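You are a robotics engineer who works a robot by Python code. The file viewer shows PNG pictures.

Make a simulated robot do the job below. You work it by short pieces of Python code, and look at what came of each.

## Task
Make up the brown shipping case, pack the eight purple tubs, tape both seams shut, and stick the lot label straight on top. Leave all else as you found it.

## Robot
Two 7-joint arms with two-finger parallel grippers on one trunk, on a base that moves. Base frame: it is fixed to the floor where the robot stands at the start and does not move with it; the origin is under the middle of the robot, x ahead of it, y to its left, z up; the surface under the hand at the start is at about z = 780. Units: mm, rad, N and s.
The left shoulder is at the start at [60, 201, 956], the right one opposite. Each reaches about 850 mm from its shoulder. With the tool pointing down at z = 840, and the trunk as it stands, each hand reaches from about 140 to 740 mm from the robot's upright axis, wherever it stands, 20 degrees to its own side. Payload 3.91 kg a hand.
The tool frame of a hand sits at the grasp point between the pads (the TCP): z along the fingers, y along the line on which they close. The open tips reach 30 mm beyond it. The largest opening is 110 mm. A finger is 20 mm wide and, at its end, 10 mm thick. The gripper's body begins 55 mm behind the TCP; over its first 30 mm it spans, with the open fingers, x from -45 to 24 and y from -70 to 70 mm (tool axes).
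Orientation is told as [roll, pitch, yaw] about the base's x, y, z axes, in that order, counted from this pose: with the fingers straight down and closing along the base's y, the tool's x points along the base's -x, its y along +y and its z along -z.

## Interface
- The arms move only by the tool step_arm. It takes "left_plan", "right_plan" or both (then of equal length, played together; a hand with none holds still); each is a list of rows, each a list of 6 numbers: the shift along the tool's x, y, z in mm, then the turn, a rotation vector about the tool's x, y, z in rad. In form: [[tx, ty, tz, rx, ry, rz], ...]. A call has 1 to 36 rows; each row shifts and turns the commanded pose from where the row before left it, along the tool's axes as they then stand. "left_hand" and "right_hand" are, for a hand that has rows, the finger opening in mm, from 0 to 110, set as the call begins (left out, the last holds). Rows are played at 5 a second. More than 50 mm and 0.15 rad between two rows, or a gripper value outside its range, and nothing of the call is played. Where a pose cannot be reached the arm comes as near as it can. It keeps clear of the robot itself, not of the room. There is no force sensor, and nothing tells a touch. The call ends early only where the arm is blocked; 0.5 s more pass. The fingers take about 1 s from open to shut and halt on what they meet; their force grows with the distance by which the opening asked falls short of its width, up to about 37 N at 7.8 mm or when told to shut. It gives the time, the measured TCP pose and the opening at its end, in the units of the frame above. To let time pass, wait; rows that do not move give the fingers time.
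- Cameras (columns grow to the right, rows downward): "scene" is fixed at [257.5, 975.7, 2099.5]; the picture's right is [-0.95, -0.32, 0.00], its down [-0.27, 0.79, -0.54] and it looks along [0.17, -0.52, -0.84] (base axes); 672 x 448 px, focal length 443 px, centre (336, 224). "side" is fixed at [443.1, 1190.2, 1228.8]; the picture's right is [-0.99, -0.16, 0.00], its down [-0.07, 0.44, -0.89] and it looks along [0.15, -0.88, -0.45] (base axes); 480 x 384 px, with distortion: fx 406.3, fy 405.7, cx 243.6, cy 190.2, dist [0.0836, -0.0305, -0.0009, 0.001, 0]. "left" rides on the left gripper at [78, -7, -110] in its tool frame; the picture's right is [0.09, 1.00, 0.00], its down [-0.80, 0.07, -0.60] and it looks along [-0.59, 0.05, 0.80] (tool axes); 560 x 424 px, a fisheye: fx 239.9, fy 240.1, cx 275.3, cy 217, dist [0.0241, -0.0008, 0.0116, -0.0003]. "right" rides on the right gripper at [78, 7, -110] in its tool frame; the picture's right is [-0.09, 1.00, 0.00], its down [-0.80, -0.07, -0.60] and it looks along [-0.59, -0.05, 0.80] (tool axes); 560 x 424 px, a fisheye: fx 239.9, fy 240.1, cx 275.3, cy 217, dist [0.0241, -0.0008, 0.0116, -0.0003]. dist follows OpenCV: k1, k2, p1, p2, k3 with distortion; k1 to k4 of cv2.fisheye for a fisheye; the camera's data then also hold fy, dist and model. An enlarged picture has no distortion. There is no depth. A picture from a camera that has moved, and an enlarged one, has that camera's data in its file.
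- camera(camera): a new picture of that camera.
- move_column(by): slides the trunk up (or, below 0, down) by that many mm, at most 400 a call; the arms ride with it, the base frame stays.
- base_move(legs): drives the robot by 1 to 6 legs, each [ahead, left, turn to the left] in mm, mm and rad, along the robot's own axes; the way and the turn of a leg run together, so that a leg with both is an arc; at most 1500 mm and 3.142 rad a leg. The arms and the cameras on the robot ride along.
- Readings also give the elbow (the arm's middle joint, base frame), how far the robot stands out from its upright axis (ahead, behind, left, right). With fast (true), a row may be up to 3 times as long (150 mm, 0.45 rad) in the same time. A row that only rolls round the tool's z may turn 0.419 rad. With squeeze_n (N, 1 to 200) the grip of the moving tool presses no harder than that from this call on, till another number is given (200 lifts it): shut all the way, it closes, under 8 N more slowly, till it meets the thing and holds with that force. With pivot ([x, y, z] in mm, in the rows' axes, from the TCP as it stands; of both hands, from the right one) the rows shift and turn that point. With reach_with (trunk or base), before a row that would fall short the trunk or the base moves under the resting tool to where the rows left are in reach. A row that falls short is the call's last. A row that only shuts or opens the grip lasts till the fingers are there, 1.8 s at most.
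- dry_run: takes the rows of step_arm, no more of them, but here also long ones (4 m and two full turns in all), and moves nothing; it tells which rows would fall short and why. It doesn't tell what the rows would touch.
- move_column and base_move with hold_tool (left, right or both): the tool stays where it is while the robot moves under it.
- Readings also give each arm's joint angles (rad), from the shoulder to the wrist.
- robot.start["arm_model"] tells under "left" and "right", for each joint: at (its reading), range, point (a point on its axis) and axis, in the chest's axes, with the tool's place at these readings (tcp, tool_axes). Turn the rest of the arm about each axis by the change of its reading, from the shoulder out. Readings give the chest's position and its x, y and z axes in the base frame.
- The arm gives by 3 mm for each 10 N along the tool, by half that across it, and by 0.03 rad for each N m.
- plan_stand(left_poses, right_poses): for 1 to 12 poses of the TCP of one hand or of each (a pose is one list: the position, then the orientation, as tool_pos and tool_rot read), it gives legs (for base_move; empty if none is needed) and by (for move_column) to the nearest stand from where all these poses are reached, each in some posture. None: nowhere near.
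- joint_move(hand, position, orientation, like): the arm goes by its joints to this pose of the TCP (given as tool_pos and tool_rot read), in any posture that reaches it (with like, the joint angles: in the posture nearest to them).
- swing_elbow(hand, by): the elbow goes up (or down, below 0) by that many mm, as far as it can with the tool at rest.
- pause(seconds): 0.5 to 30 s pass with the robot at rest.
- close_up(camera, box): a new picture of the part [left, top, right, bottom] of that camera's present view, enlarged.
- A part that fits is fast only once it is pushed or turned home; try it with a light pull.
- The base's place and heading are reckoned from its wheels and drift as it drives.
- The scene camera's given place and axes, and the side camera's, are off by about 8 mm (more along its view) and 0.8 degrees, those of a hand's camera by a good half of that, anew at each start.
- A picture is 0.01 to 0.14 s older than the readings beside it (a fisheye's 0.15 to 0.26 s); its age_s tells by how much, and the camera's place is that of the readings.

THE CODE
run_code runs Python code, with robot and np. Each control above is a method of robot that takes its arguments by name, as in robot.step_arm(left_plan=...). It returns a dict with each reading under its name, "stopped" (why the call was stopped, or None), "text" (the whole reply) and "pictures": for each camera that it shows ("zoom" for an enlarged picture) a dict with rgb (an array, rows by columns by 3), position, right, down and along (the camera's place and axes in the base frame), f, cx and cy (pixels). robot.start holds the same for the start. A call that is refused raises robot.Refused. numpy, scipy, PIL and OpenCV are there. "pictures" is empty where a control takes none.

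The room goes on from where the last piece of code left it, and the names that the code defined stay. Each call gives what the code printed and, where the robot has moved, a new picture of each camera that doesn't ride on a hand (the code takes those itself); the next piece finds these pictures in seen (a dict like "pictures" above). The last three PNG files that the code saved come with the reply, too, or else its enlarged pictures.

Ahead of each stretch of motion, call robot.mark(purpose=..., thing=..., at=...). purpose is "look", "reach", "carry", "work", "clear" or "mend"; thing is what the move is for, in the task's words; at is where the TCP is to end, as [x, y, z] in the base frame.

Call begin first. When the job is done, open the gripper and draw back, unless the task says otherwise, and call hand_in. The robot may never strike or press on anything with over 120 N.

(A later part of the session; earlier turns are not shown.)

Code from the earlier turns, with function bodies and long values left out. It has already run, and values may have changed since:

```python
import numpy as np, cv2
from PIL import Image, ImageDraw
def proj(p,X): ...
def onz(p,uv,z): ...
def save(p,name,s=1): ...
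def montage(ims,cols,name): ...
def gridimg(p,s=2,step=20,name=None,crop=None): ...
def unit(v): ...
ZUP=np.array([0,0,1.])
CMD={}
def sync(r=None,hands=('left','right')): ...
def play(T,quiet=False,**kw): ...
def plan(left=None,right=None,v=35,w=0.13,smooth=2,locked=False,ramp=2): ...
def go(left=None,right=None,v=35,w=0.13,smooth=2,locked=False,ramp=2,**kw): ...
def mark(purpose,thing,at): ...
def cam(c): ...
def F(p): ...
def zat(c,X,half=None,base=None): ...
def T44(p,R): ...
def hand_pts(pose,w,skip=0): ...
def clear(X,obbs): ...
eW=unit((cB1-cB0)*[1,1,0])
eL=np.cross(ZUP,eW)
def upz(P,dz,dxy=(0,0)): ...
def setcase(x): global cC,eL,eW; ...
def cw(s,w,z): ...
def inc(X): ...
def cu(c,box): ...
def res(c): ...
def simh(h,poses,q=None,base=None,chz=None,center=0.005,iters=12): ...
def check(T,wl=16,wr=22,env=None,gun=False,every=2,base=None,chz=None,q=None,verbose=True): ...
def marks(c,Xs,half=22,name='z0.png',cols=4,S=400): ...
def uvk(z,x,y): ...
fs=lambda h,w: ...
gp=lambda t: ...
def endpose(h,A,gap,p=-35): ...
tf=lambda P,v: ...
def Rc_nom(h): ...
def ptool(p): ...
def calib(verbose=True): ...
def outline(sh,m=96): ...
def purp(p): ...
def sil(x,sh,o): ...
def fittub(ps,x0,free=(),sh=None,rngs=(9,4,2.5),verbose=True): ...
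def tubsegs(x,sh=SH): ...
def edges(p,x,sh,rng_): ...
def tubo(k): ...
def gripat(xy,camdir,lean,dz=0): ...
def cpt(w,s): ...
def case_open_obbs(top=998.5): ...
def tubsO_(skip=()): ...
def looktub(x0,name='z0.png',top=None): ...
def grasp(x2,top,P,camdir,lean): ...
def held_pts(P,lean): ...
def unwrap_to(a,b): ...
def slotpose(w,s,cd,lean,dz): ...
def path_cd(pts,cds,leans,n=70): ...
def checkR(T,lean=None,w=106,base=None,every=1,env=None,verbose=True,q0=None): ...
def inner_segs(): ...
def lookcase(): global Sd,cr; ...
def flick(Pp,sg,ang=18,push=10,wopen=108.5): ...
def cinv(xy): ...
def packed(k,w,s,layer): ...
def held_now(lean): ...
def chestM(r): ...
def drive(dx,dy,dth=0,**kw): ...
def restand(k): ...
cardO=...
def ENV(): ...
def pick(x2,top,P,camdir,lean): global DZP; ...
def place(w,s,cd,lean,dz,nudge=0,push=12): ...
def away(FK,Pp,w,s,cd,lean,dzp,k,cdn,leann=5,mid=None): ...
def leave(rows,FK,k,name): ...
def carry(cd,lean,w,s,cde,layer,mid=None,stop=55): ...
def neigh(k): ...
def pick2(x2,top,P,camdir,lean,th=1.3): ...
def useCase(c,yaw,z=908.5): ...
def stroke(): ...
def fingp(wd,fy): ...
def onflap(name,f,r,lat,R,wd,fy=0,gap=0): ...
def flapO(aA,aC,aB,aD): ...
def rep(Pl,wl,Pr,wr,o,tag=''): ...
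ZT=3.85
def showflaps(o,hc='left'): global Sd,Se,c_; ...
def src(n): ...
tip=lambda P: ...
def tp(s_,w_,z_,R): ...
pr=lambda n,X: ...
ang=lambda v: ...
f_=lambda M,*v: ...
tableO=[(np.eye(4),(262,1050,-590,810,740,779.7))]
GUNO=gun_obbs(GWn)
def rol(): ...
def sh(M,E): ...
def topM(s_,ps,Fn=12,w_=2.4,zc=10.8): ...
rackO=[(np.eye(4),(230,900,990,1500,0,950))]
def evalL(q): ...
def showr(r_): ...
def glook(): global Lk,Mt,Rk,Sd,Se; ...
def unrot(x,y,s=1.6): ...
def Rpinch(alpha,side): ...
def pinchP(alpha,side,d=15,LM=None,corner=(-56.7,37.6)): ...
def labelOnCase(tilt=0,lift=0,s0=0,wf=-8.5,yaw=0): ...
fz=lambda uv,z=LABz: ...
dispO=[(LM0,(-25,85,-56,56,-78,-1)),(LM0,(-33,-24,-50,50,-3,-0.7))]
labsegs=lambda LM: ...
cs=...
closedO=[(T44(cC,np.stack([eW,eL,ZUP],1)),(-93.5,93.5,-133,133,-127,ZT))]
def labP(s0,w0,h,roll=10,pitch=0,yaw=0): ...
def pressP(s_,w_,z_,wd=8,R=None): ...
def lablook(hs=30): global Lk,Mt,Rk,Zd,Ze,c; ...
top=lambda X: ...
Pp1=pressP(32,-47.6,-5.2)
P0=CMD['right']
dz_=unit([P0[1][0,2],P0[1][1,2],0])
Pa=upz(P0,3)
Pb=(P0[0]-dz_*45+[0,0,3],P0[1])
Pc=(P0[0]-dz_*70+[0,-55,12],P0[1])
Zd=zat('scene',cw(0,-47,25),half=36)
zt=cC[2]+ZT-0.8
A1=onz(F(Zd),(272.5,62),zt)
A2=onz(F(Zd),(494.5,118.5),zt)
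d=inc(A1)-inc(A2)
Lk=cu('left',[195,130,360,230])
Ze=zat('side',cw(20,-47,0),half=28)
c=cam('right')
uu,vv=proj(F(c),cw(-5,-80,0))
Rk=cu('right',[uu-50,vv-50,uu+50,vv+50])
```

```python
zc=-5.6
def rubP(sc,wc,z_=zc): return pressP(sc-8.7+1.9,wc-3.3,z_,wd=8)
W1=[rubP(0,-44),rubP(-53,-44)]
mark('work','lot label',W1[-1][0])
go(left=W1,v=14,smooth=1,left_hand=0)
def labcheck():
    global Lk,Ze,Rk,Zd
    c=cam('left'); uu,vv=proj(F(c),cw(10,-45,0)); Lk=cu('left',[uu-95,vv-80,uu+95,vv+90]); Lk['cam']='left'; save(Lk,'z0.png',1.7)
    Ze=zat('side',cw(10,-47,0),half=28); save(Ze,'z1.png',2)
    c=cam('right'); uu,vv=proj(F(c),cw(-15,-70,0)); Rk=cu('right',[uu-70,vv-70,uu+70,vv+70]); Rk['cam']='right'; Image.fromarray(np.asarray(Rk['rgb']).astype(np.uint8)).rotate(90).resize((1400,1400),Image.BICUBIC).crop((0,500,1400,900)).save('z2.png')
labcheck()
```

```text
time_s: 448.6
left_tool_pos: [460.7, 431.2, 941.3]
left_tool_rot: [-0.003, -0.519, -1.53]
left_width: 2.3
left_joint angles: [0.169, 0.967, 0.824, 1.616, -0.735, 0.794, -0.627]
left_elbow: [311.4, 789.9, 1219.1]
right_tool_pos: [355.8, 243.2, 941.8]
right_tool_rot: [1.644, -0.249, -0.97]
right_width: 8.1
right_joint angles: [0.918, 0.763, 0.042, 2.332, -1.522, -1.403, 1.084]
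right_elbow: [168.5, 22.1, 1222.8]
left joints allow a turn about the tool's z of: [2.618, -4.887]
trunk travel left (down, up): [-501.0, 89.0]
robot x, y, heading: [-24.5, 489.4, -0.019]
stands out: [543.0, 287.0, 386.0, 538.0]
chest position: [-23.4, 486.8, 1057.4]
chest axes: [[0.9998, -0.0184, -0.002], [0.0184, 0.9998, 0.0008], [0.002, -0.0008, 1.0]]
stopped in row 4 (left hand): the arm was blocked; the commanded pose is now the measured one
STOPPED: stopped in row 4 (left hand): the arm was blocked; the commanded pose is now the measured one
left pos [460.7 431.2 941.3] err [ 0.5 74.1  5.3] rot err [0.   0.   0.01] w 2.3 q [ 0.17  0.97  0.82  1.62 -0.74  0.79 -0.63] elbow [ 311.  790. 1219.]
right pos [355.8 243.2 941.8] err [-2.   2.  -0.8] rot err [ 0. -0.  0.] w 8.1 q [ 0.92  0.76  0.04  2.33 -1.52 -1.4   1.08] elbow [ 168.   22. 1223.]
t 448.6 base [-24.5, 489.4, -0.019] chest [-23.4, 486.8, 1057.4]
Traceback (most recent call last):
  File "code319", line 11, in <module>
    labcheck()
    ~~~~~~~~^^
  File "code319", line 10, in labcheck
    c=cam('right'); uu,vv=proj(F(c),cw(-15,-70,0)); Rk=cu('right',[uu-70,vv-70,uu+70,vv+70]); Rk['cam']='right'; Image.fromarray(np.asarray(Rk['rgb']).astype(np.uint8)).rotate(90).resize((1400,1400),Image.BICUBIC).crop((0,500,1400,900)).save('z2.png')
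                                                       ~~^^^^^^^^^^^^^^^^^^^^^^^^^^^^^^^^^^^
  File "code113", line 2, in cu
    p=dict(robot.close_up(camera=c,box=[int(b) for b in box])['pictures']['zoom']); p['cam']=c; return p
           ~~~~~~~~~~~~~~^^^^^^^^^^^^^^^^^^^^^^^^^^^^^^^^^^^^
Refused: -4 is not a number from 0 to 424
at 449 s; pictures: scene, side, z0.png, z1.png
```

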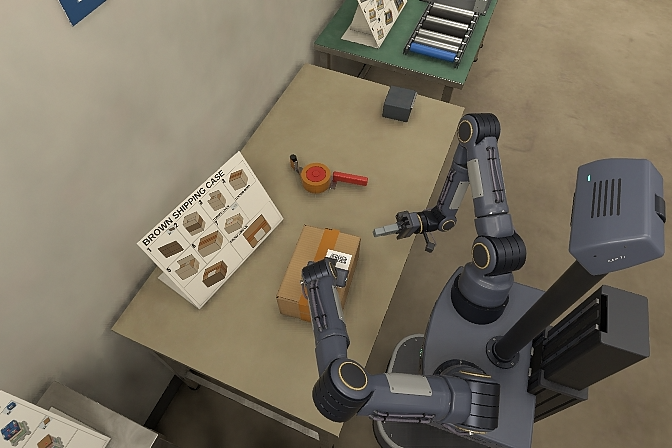

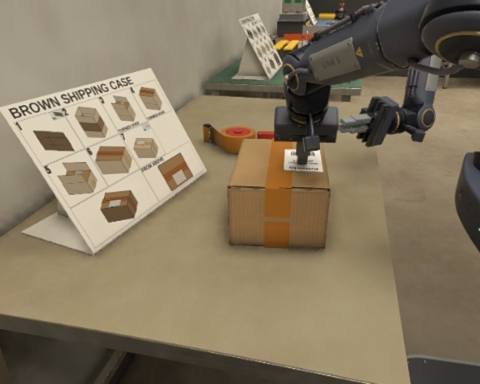

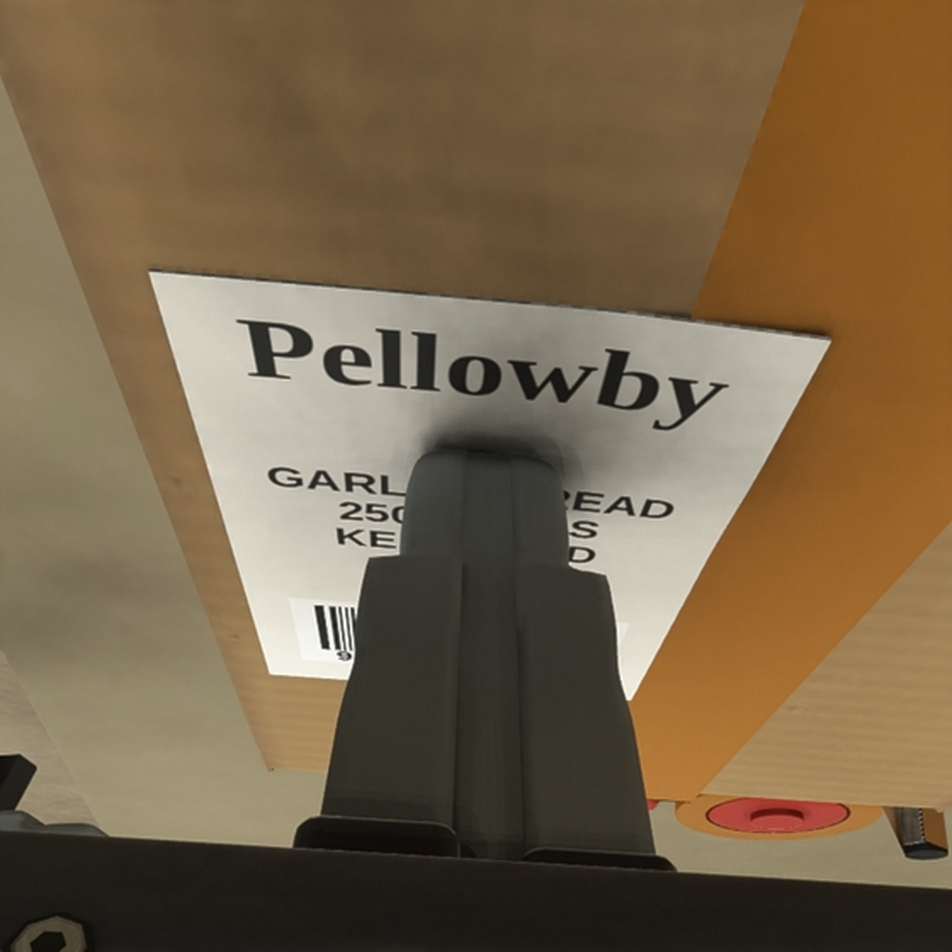

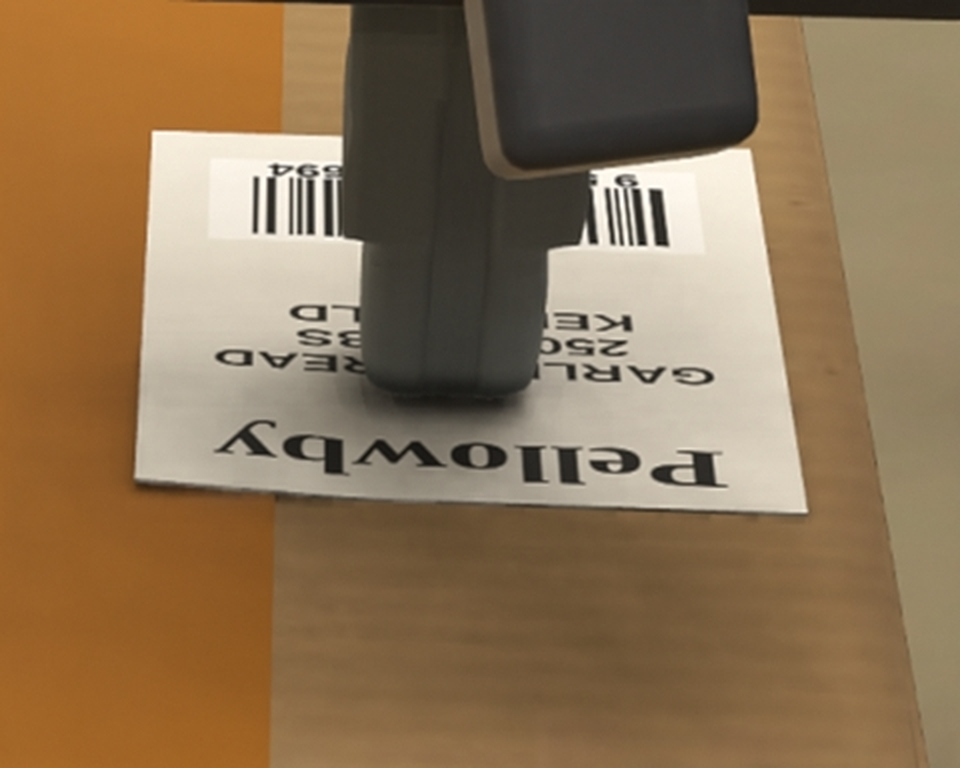

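```python
sync(hands=('left',)); print(CMD['left'][0])
Xs=[cw(126,91,0),cw(120,-91,0),cw(-133,91,0),cw(-140,-91,0)]
Zs=marks('scene',Xs,half=12,name='z0.png',cols=4,S=230)
c=cam('right'); uu,vv=proj(F(c),cw(-15,-75,0)); print(uu,vv)
ims=[]
for X in (cw(25,-80,0),cw(-40,-80,0)):
    uu,vv=proj(F(c),X); Rk=cu('right',[uu-24,max(vv-24,0),uu+24,vv+24]); ims.append(Image.fromarray(np.asarray(Rk['rgb']).astype(np.uint8)).rotate(90).resize((1120,1120),Image.BICUBIC).crop((0,400,1120,720)))
montage(ims,1,'z1.png')
Zd=zat('scene',cw(-25,-47,0),half=30); gridimg(Zd,1.6,20,'z2.png')
```

```text
[460.7 431.2 941.3]
scene 0 pred 174 112
scene 1 pred 173 112
scene 2 pred 176 113
scene 3 pred 172 113
246.7218595085325 62.64014145330671
at 449 s; pictures: z0.png, z1.png, z2.png
```

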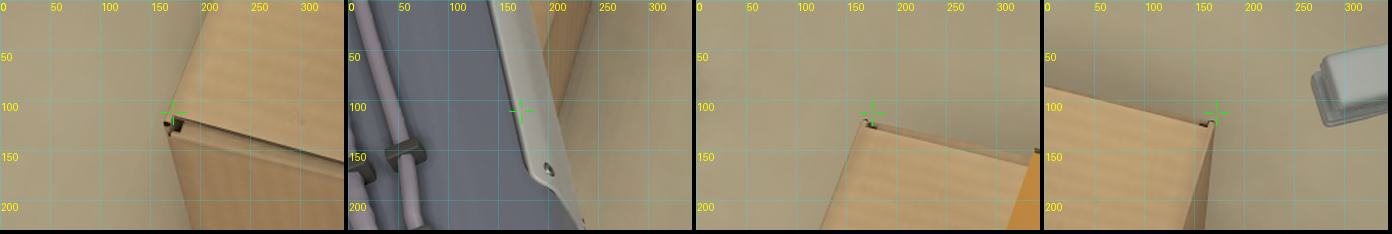

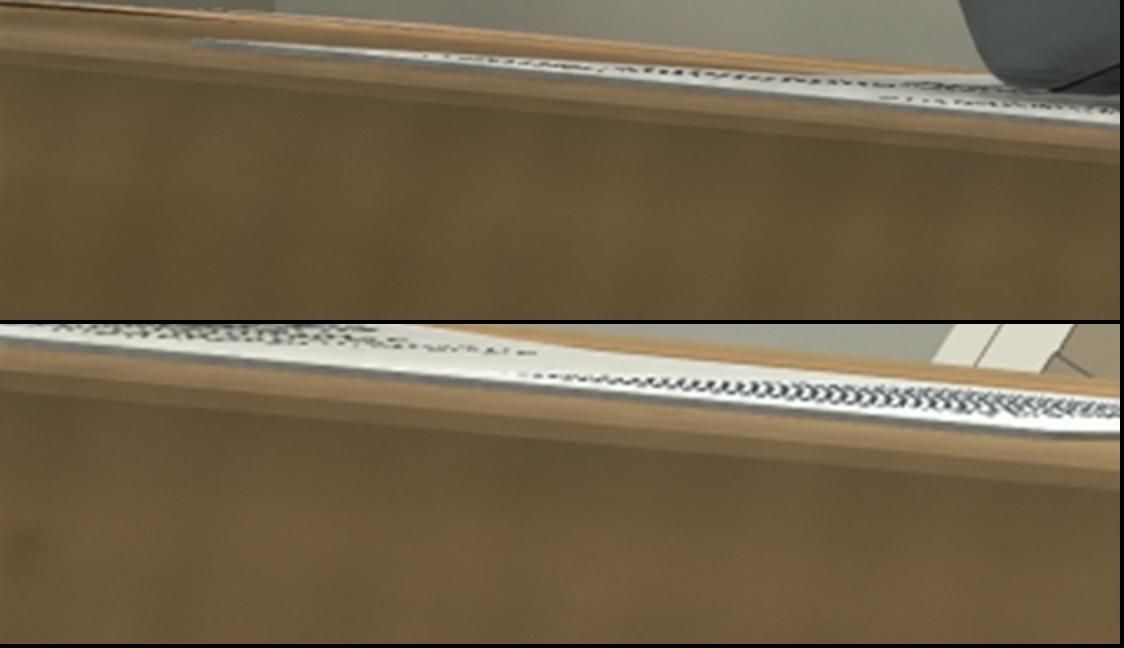

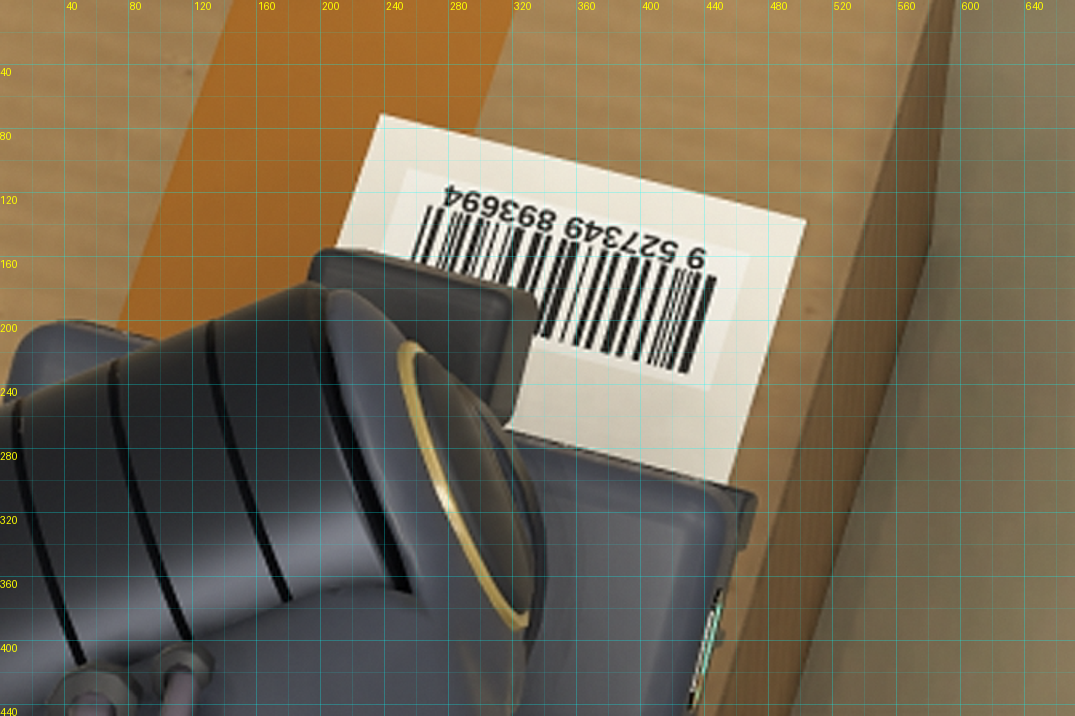

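```python
k0=onz(F(Zs[0]),uvk(Zs[0],166,124),907); k3=onz(F(Zs[2]),uvk(Zs[2],169,121),907.2); k2=onz(F(Zs[3]),uvk(Zs[3],168,121),907.2)
print((k0-cs[0]).round(1),(k3-cs[3]).round(1),(k2-cs[2]).round(1),'yaw',ang(k0-k3)-90)
cc2=(k0+k2)/2; useCase(cc2[:2],ang(k0-k3)-90,906.8); closedO=[(T44(cC,np.stack([eW,eL,ZUP],1)),(-93.5,93.5,-133,133,-127,ZT))]; print(cC)
Ze=zat('side',cw(0,-47,0),half=28); gridimg(Ze,2.5,20,'z1.png')
print('tip',top(CMD['left'][0]+CMD['left'][1]@[10,0,30]))
```

```text
[ 0.6 -1.7  0. ] [ 1.1 -1.8  0. ] [ 1.  -3.1  0. ] yaw 2.0060534046289717
[506.94 401.08 906.8 ]
tip [ 25.5 -45.2  -0.4]
at 449 s; pictures: z1.png
```

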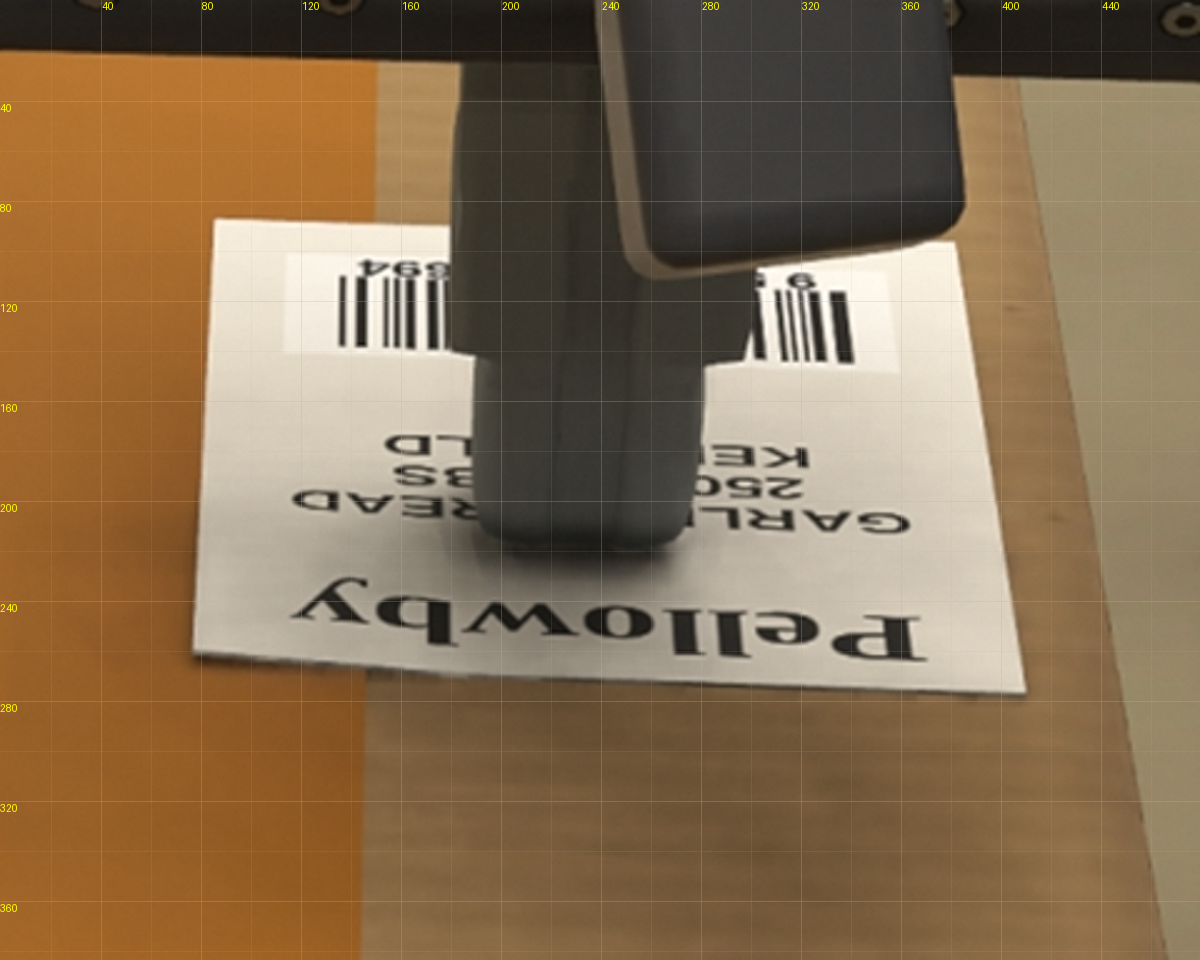

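```python
def dabP(sc,z_,wc=-45,wd=40): return pressP(sc-8.7+1.9,wc-3.3,z_,wd=wd)
def dabs(spots,zp=-8.0,wd=40):
    P=[]; prev=None
    for sc,wc in spots:
        if prev is not None: P+=[dabP(prev[0],3,prev[1],wd),dabP((prev[0]+sc)/2,8,(prev[1]+wc)/2,wd)]
        P+=[dabP(sc,4,wc,wd),dabP(sc,-2.5,wc,wd),dabP(sc,zp,wc,wd),dabP(sc,zp,wc,wd)]; prev=(sc,wc)
    return P
mark('work','lot label',dabP(-48,-8)[0])
P=[dabP(26,6),dabP(31,9),dabP(37,8)]+dabs([(41,-45),(11,-45),(-19,-45),(-49,-45)])
print(len(P)); play({'left':P},left_hand=40)
def labcheck():
    global Lk,Ze,Rk,Zd
    c=cam('left'); uu,vv=proj(F(c),cw(-5,-45,0)); Lk=cu('left',[max(uu-130,0),max(vv-110,0),uu+130,vv+120]); Lk['cam']='left'; save(Lk,'z0.png',1.8)
    Ze=zat('side',cw(0,-47,0),half=28); save(Ze,'z1.png',2.4)
    c=cam('right'); ims=[]
    for X in (cw(35,-80,0),cw(-5,-80,0),cw(-48,-80,0)):
        uu,vv=proj(F(c),X); Rk=cu('right',[uu-24,max(vv-24,0),uu+24,max(vv+24,48)]); ims.append(Image.fromarray(np.asarray(Rk['rgb']).astype(np.uint8)).rotate(90).resize((1120,1120),Image.BICUBIC).crop((0,380,1120,700)))
    montage(ims,1,'z2.png')
labcheck()
```

```text
25
left pos [462.5 358.6 940.4] err [ 2.4 -0.   6.8] rot err [-0.01 -0.    0.01] w 39.8 q [-0.02  1.06  0.77  1.49 -0.76  0.78 -0.53] elbow [ 336.  738. 1212.]
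right pos [355.1 243.5 941.9] err [-2.7  2.3 -0.7] rot err [ 0. -0.  0.] w 8.1 q [ 0.92  0.76  0.04  2.33 -1.52 -1.4   1.08] elbow [ 170.   23. 1222.]
t 453.8 base [-24.5, 489.5, -0.017] chest [-23.7, 488.1, 1056.6]
at 454 s; pictures: scene, side, z0.png, z1.png, z2.png
```

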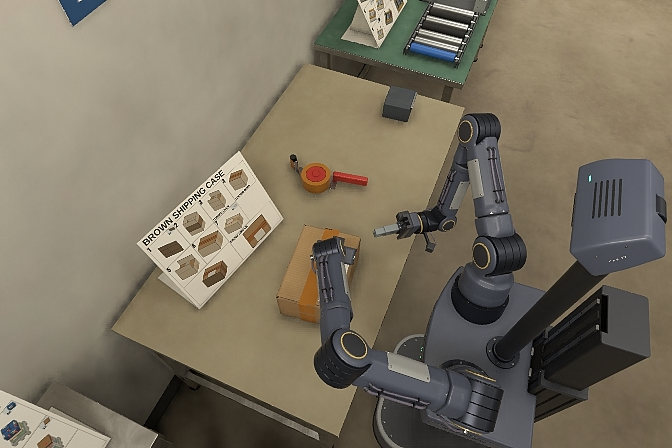

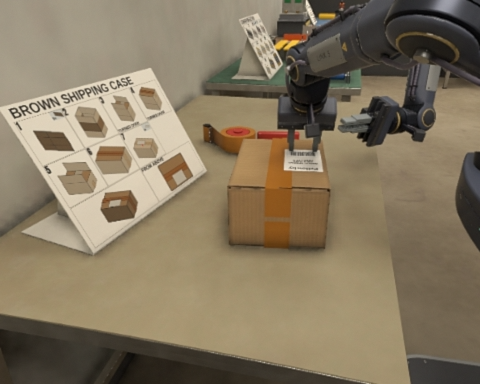

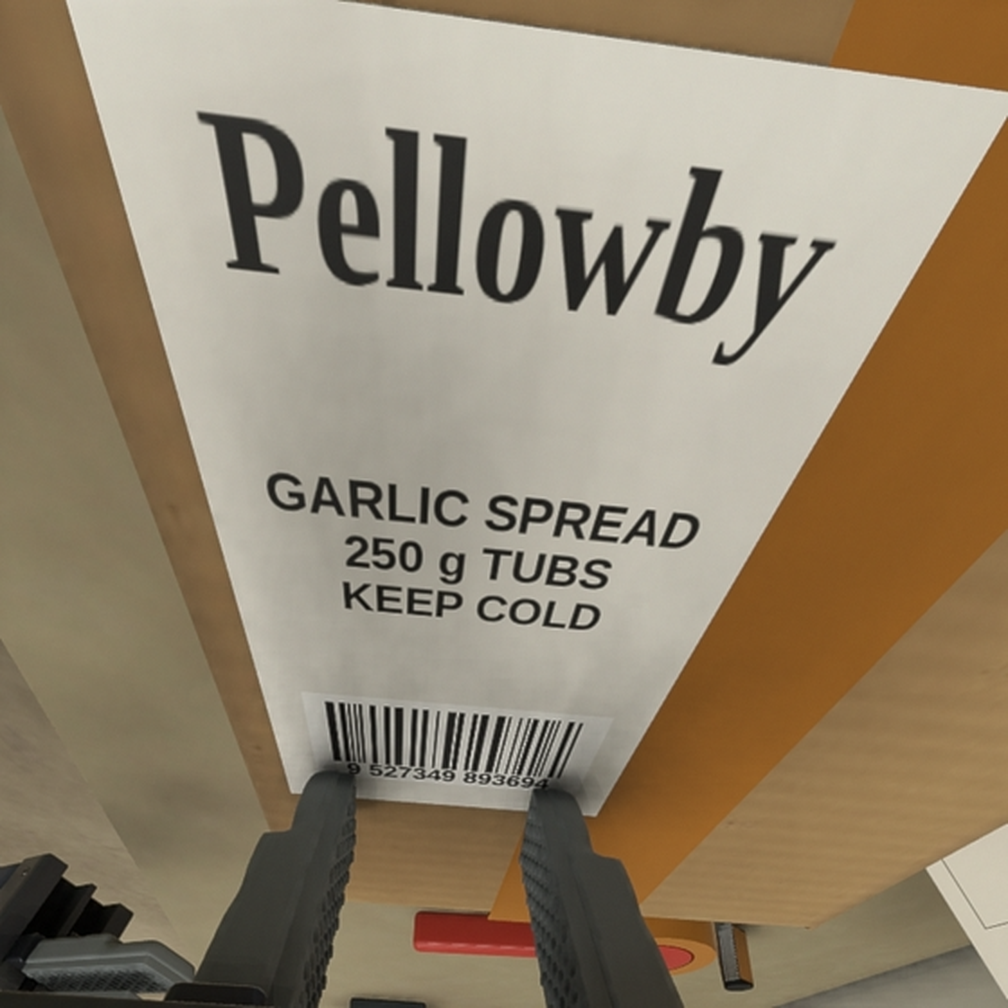

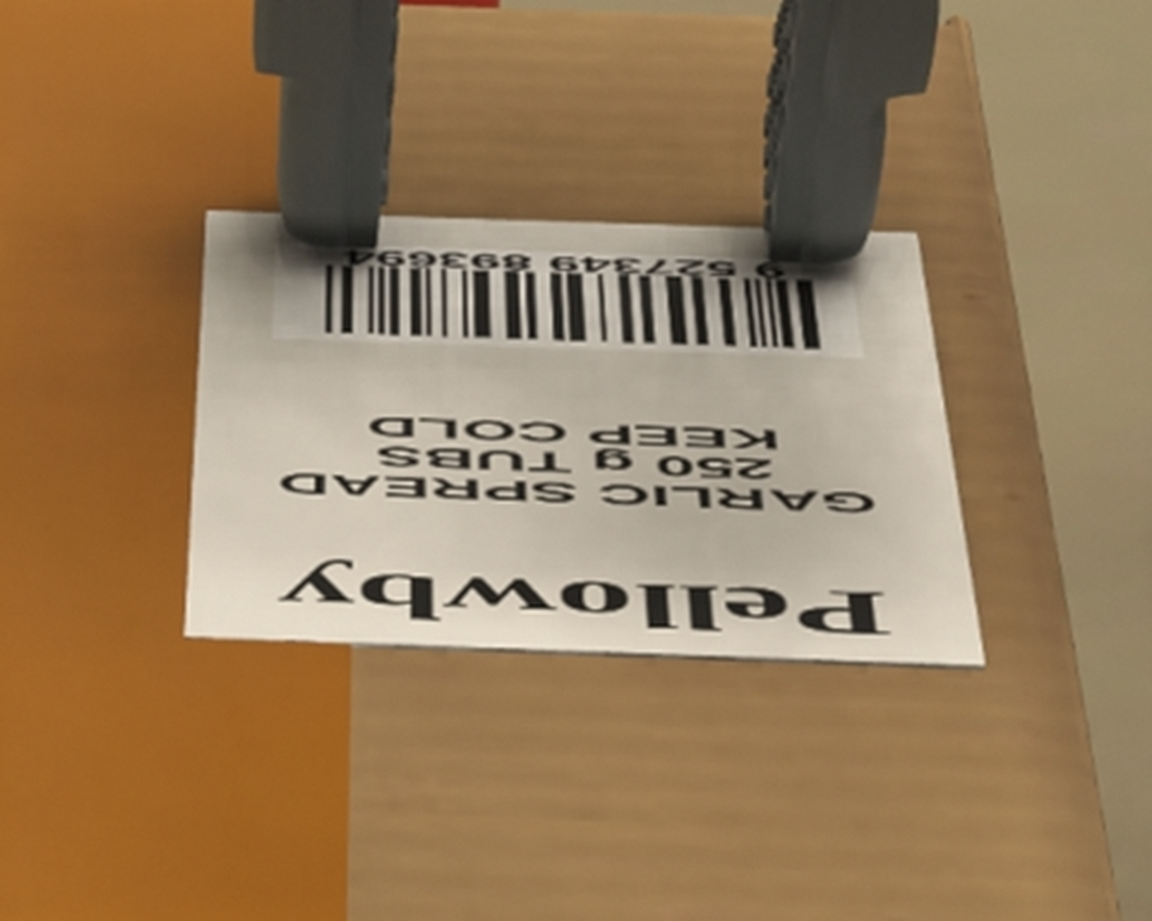

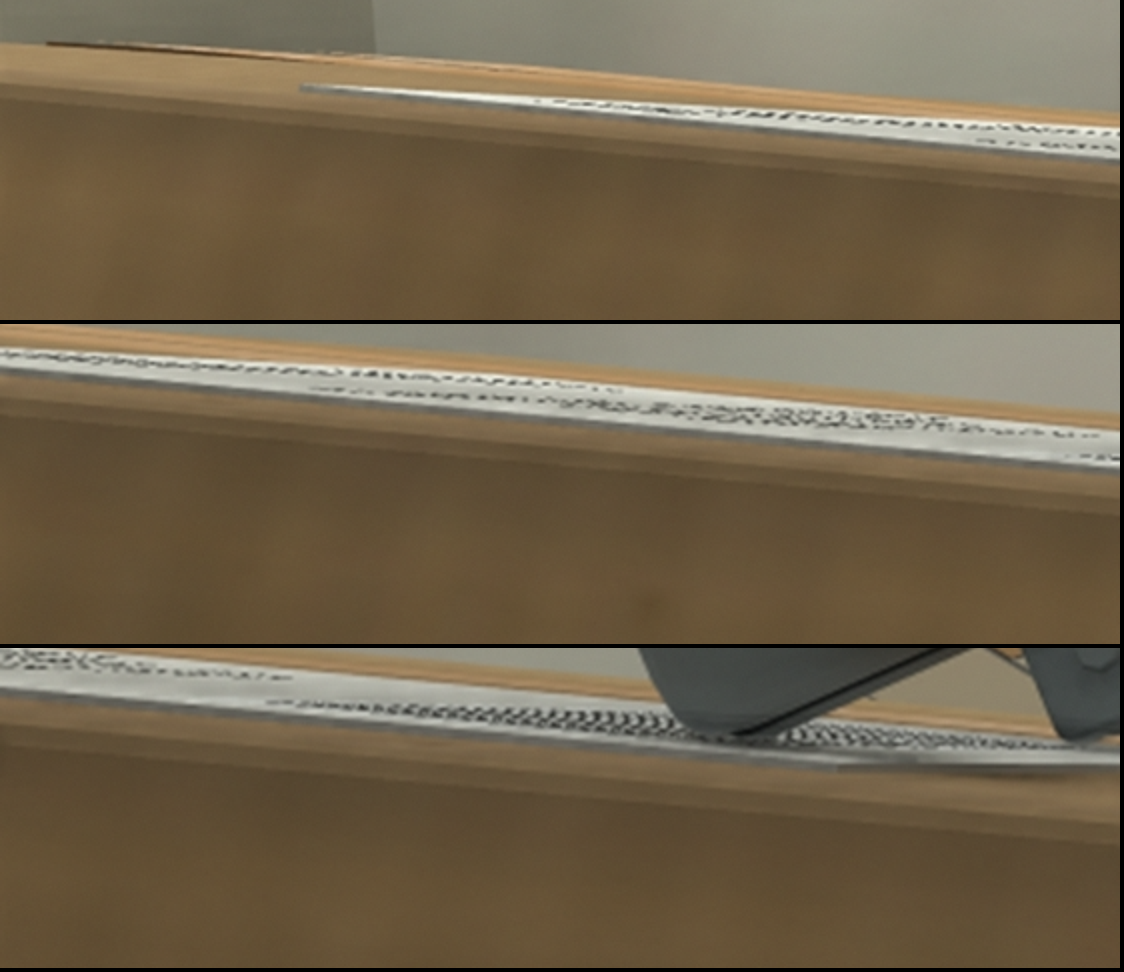

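```python
P=[dabP(-49,3),dabP(-49,8)]
play({'left':P},quiet=True)
P=[dabP(-49,8,wd=0)]+dabs([(-49,-45),(-12,-45)],zp=-7,wd=0)
play({'left':P},left_hand=0)
labcheck()
```

```text
left pos [459.8 397.8 940.7] err [1.  2.2 6.1] rot err [-0.01 -0.01  0.01] w 0.1 q [ 0.07  1.    0.78  1.57 -0.74  0.76 -0.58] elbow [ 321.  768. 1222.]
right pos [355.2 243.6 941.8] err [-2.6  2.4 -0.8] rot err [ 0. -0.  0.] w 8.1 q [ 0.92  0.76  0.04  2.33 -1.52 -1.4   1.08] elbow [ 168.   26. 1220.]
t 458.1 base [-24.5, 489.5, -0.017] chest [-24.3, 486.7, 1055.2]
at 458 s; pictures: scene, side, z0.png, z1.png, z2.png
```

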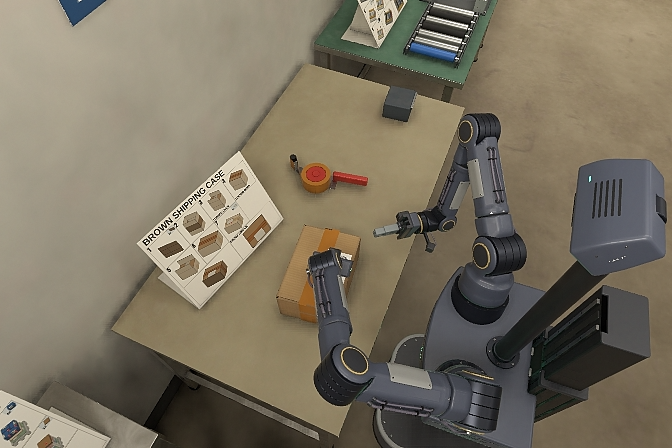

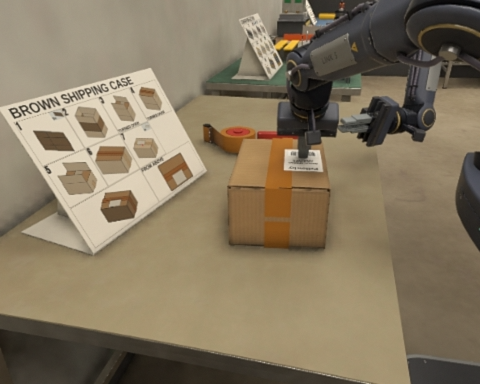

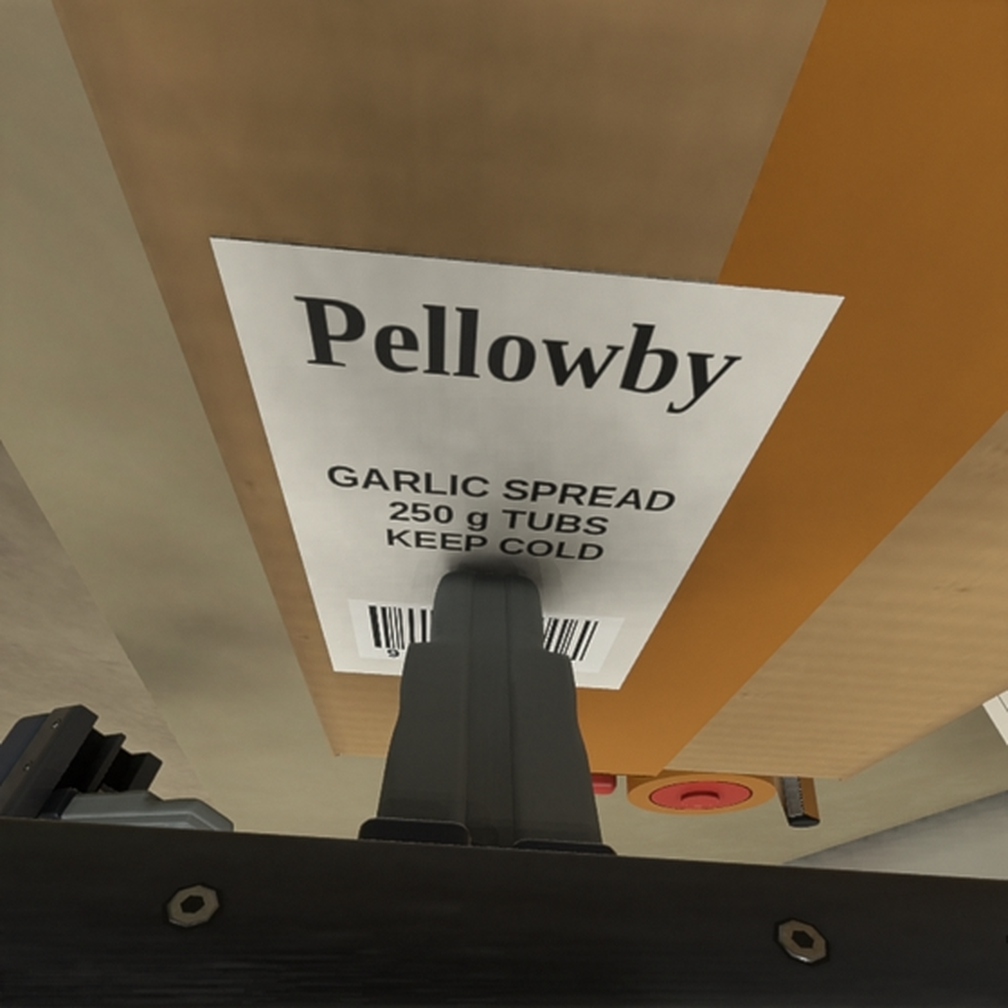

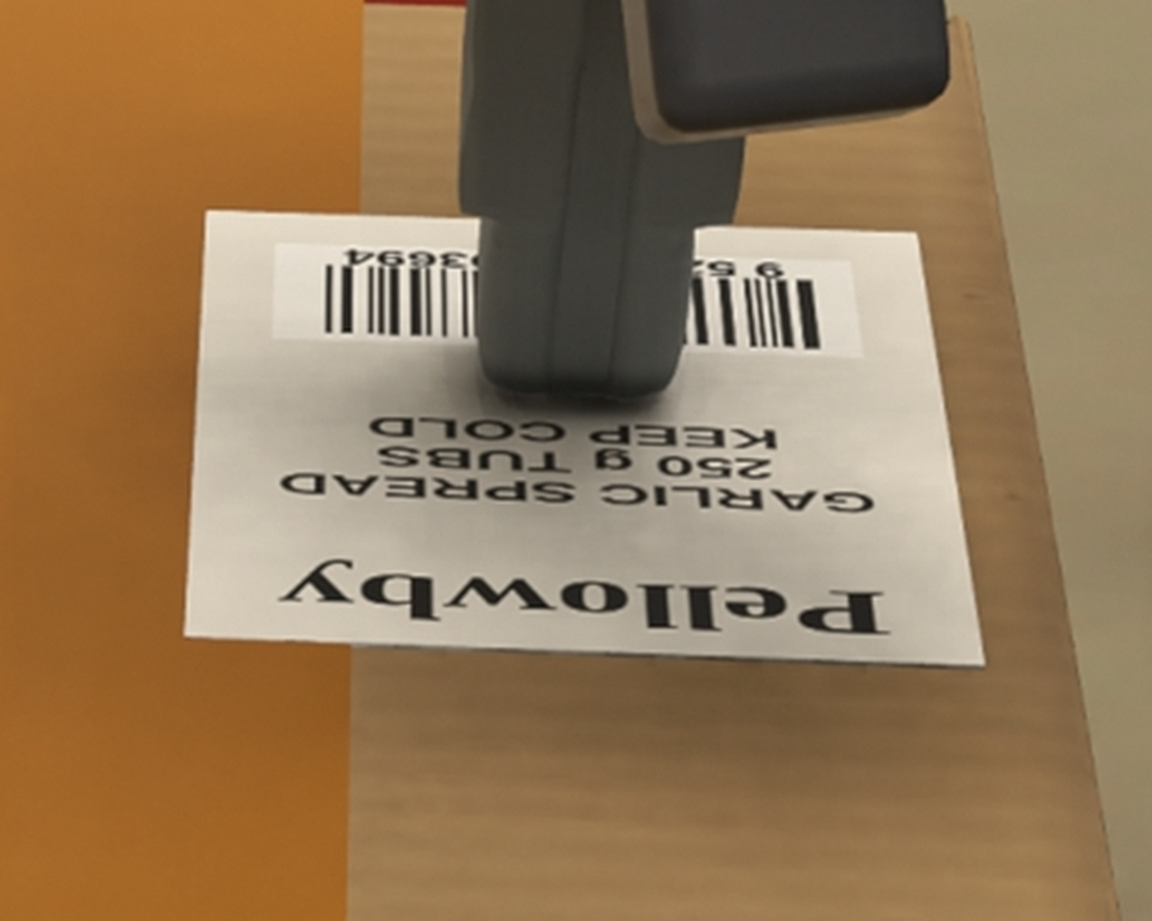

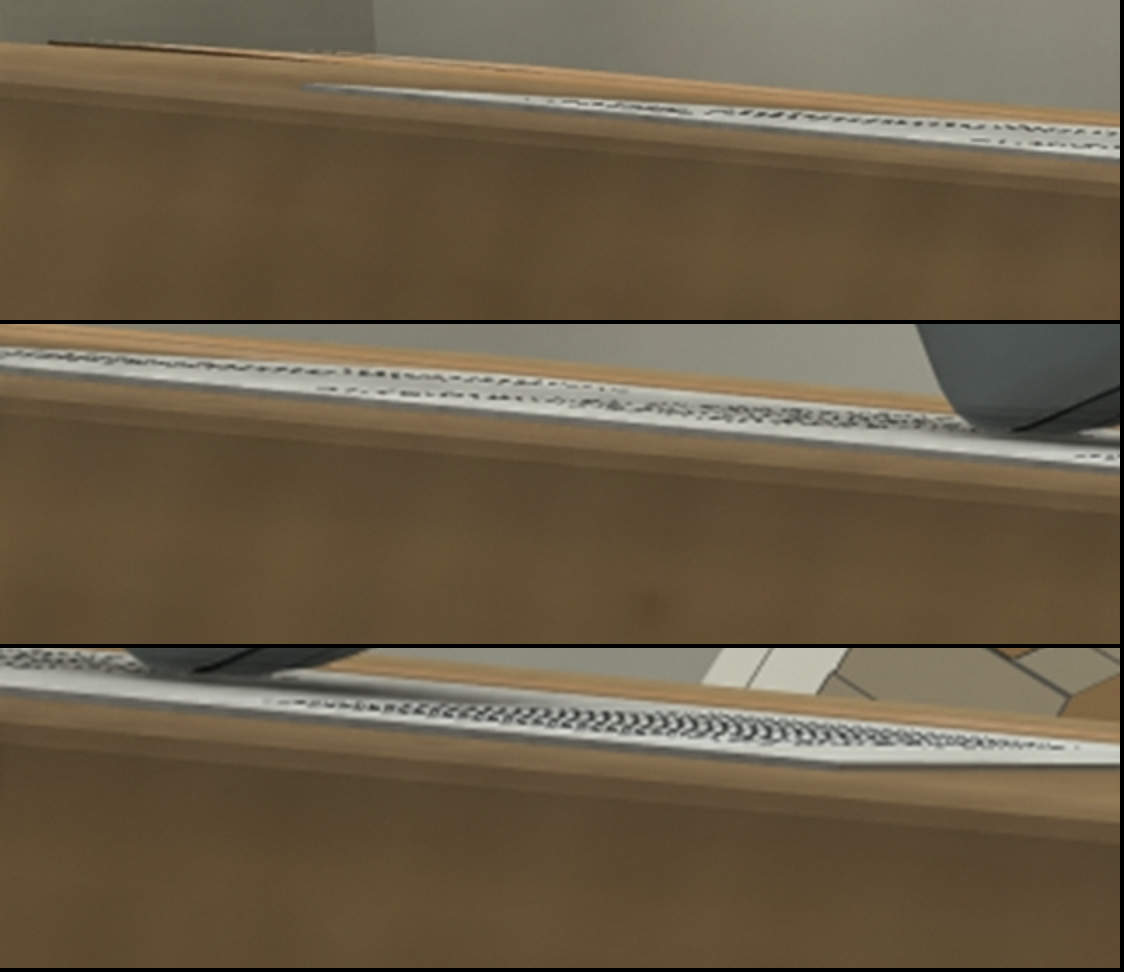

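```python
PL1=upz(CMD['left'],35,(0,8)); PL2=(np.array([420,540,1010.]),CMD['left'][1]); PL3=(np.array([370,640,1010.]),CMD['left'][1])
PR2=upz(CMD['right'],35,(-15,-95))
TT=plan(left=[PL1,PL2,PL3],right=[PR2],v=38,smooth=2)
O_=check(TT,110,110,env=closedO+tableO+GUNO+dispO+cardO+rackO,every=2)
mark('clear','case',PL3[0])
play(TT,left_hand=110,right_hand=110)
Zd=zat('scene',cw(0,0,-10),half=66); gridimg(Zd,2,40,'z0.png')
Ze=zat('side',cw(40,0,-20),half=70); save(Ze,'z1.png',2)
c=cam('right'); save(c,'z2.png',1.6)
```

```text
0 L env 5 R env 32 arms 220 hands 124 armenv 62 106 l [ 0.07  1.    0.79  1.56 -0.72  0.79 -0.59] r [ 0.92  0.74  0.04  2.31 -1.53 -1.4   1.13]
2 L env 38 R env 46 arms 277 hands 173 armenv 95 120 l [ 0.18  0.87  0.86  1.64 -0.65  0.84 -0.65] r [ 0.96  0.69  0.03  2.28 -1.59 -1.41  1.21]
4 L env 58 R env 67 arms 279 hands 258 armenv 116 130 l [ 0.4   0.73  0.96  1.77 -0.57  0.88 -0.77] r [ 0.99  0.64  0.02  2.24 -1.64 -1.43  1.3 ]
6 L env 78 R env 89 arms 279 hands 347 armenv 145 139 l [ 0.66  0.6   1.08  1.88 -0.47  0.92 -0.93] r [ 1.03  0.6   0.    2.2  -1.7  -1.46  1.38]
8 L env 109 R env 109 arms 279 hands 421 armenv 178 146 l [ 0.93  0.5   1.19  1.96 -0.37  0.95 -1.11] r [ 1.06  0.57 -0.01  2.16 -1.73 -1.49  1.45]
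9 L env 117 R env 113 arms 279 hands 436 armenv 186 147 l [ 0.99  0.49  1.22  1.98 -0.35  0.96 -1.15] r [ 1.06  0.56 -0.01  2.15 -1.74 -1.5   1.47]
left pos [ 371.5  642.1 1008.7] err [ 1.5  2.1 -1.3] rot err [-0. -0.  0.] w 109.4 q [ 1.04  0.53  1.29  1.98 -0.42  0.97 -1.11] elbow [ 126.  927. 1280.]
right pos [338.5 148.6 974.9] err [-4.3  2.4 -2.7] rot err [-0.  0.  0.] w 109.9 q [ 1.03  0.57 -0.05  2.17 -1.74 -1.52  1.44] elbow [ 121.   37. 1271.]
t 460.7 base [-24.5, 489.5, -0.017] chest [-24.0, 486.9, 1055.5]
at 461 s; pictures: scene, side, z0.png, z1.png, z2.png
```

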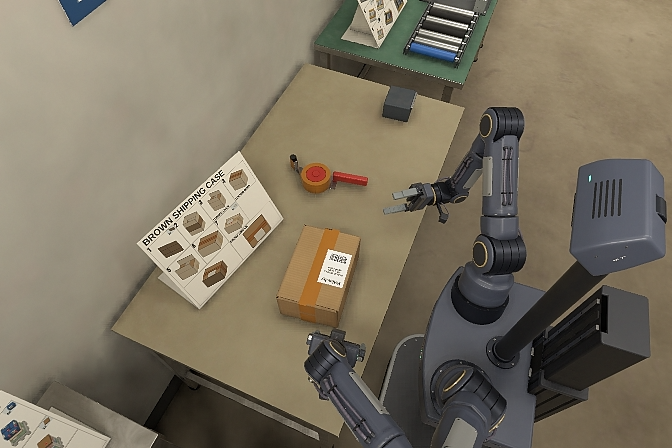

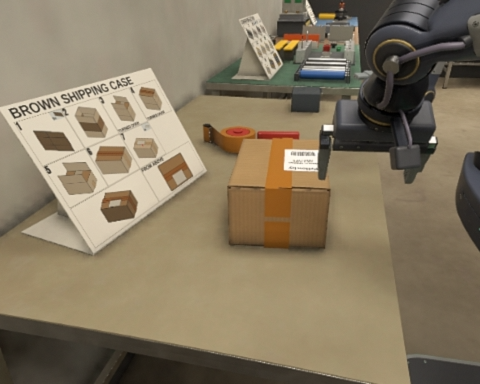

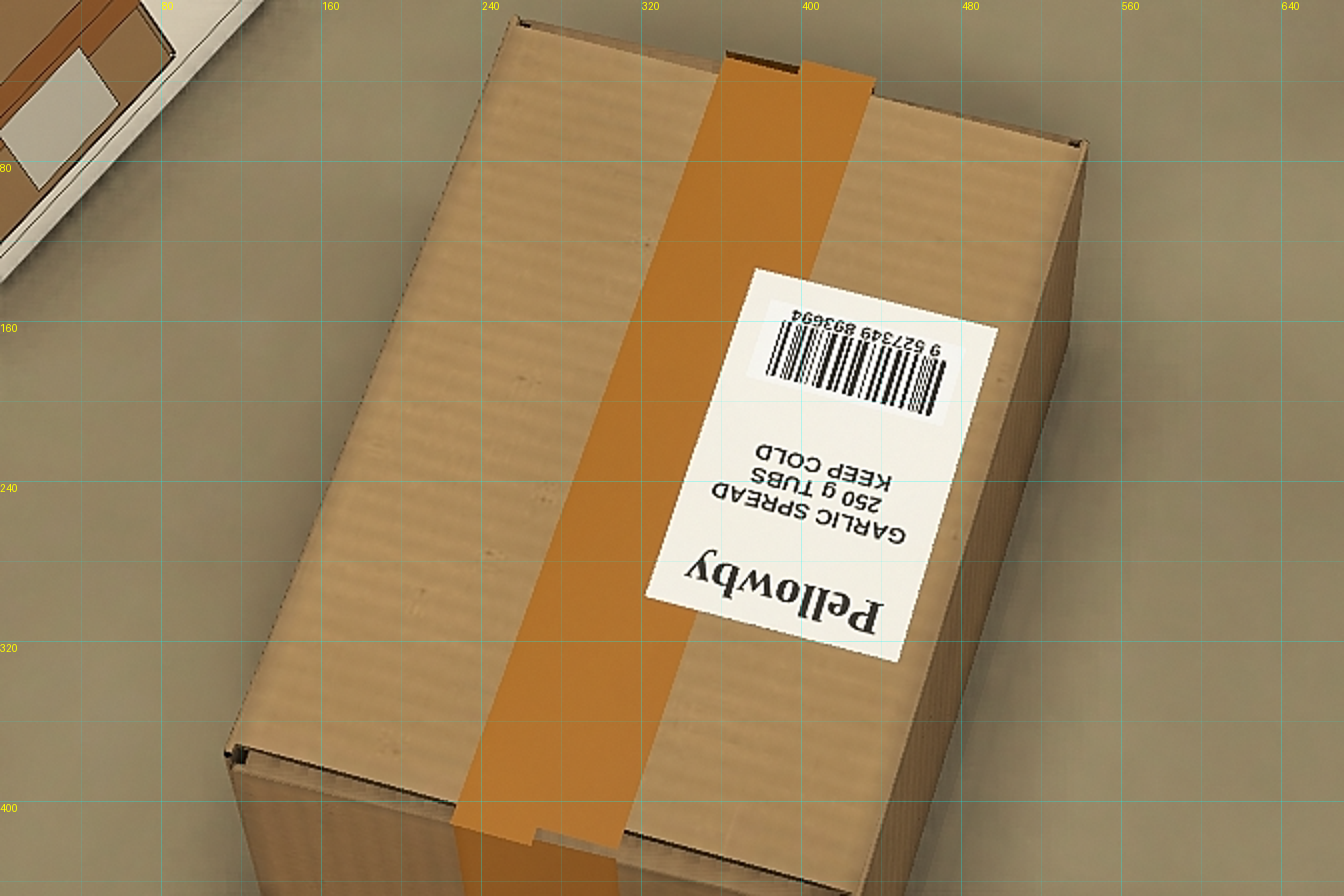

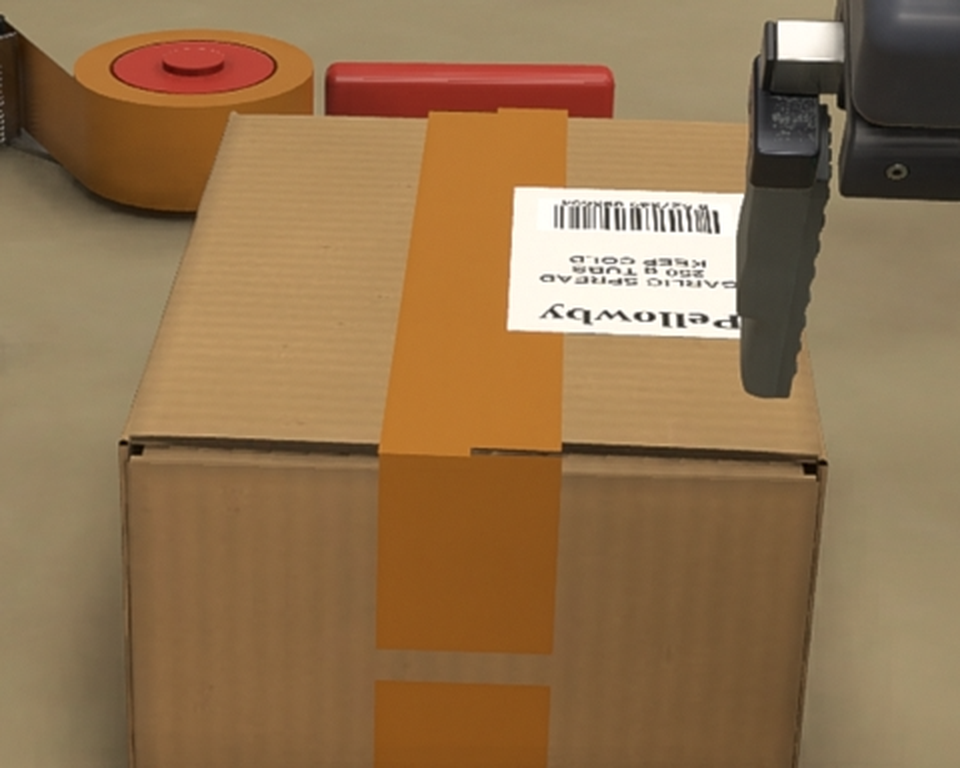

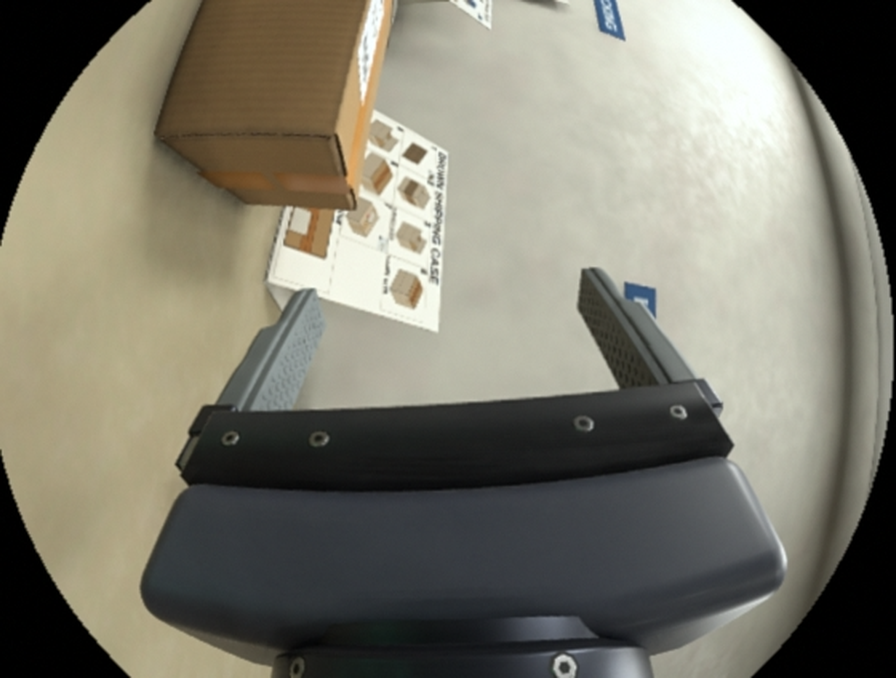

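```python
Lc=np.array([inc(onz(F(Zd),uv,cC[2]+ZT-0.8)) for uv in((377.5,134),(499,164),(449,331),(322.5,298))]); print(Lc[:,:2].round(1),'centre',Lc.mean(0)[:2].round(1))
d=Lc[3]-Lc[0]+Lc[2]-Lc[1]; print('label yaw vs case',np.degrees(np.arctan2(-d[1],d[0])).round(2))
a=Image.fromarray(np.asarray(robot.start['pictures']['scene']['rgb']).astype(np.uint8)); b=Image.fromarray(np.asarray(cam('scene')['rgb']).astype(np.uint8)); montage([a,b],2,'z0.png')
a=Image.fromarray(np.asarray(robot.start['pictures']['side']['rgb']).astype(np.uint8)); b=Image.fromarray(np.asarray(cam('side')['rgb']).astype(np.uint8)); montage([a,b],2,'z1.png')
c=cam('right'); uu,vv=proj(F(c),cw(-100,-40,-40)); z=cu('right',[uu-70,max(vv-75,0),uu+70,vv+65]); Image.fromarray(np.asarray(z['rgb']).astype(np.uint8)).rotate(90).resize((900,900),Image.BICUBIC).save('z2.png')
```

```text
[[-59.6  -7.3]
 [-60.4 -83.3]
 [ 53.2 -84.1]
 [ 53.8  -8.2]] centre [ -3.3 -45.7]
label yaw vs case 0.44
at 461 s; pictures: z0.png, z1.png, z2.png
```

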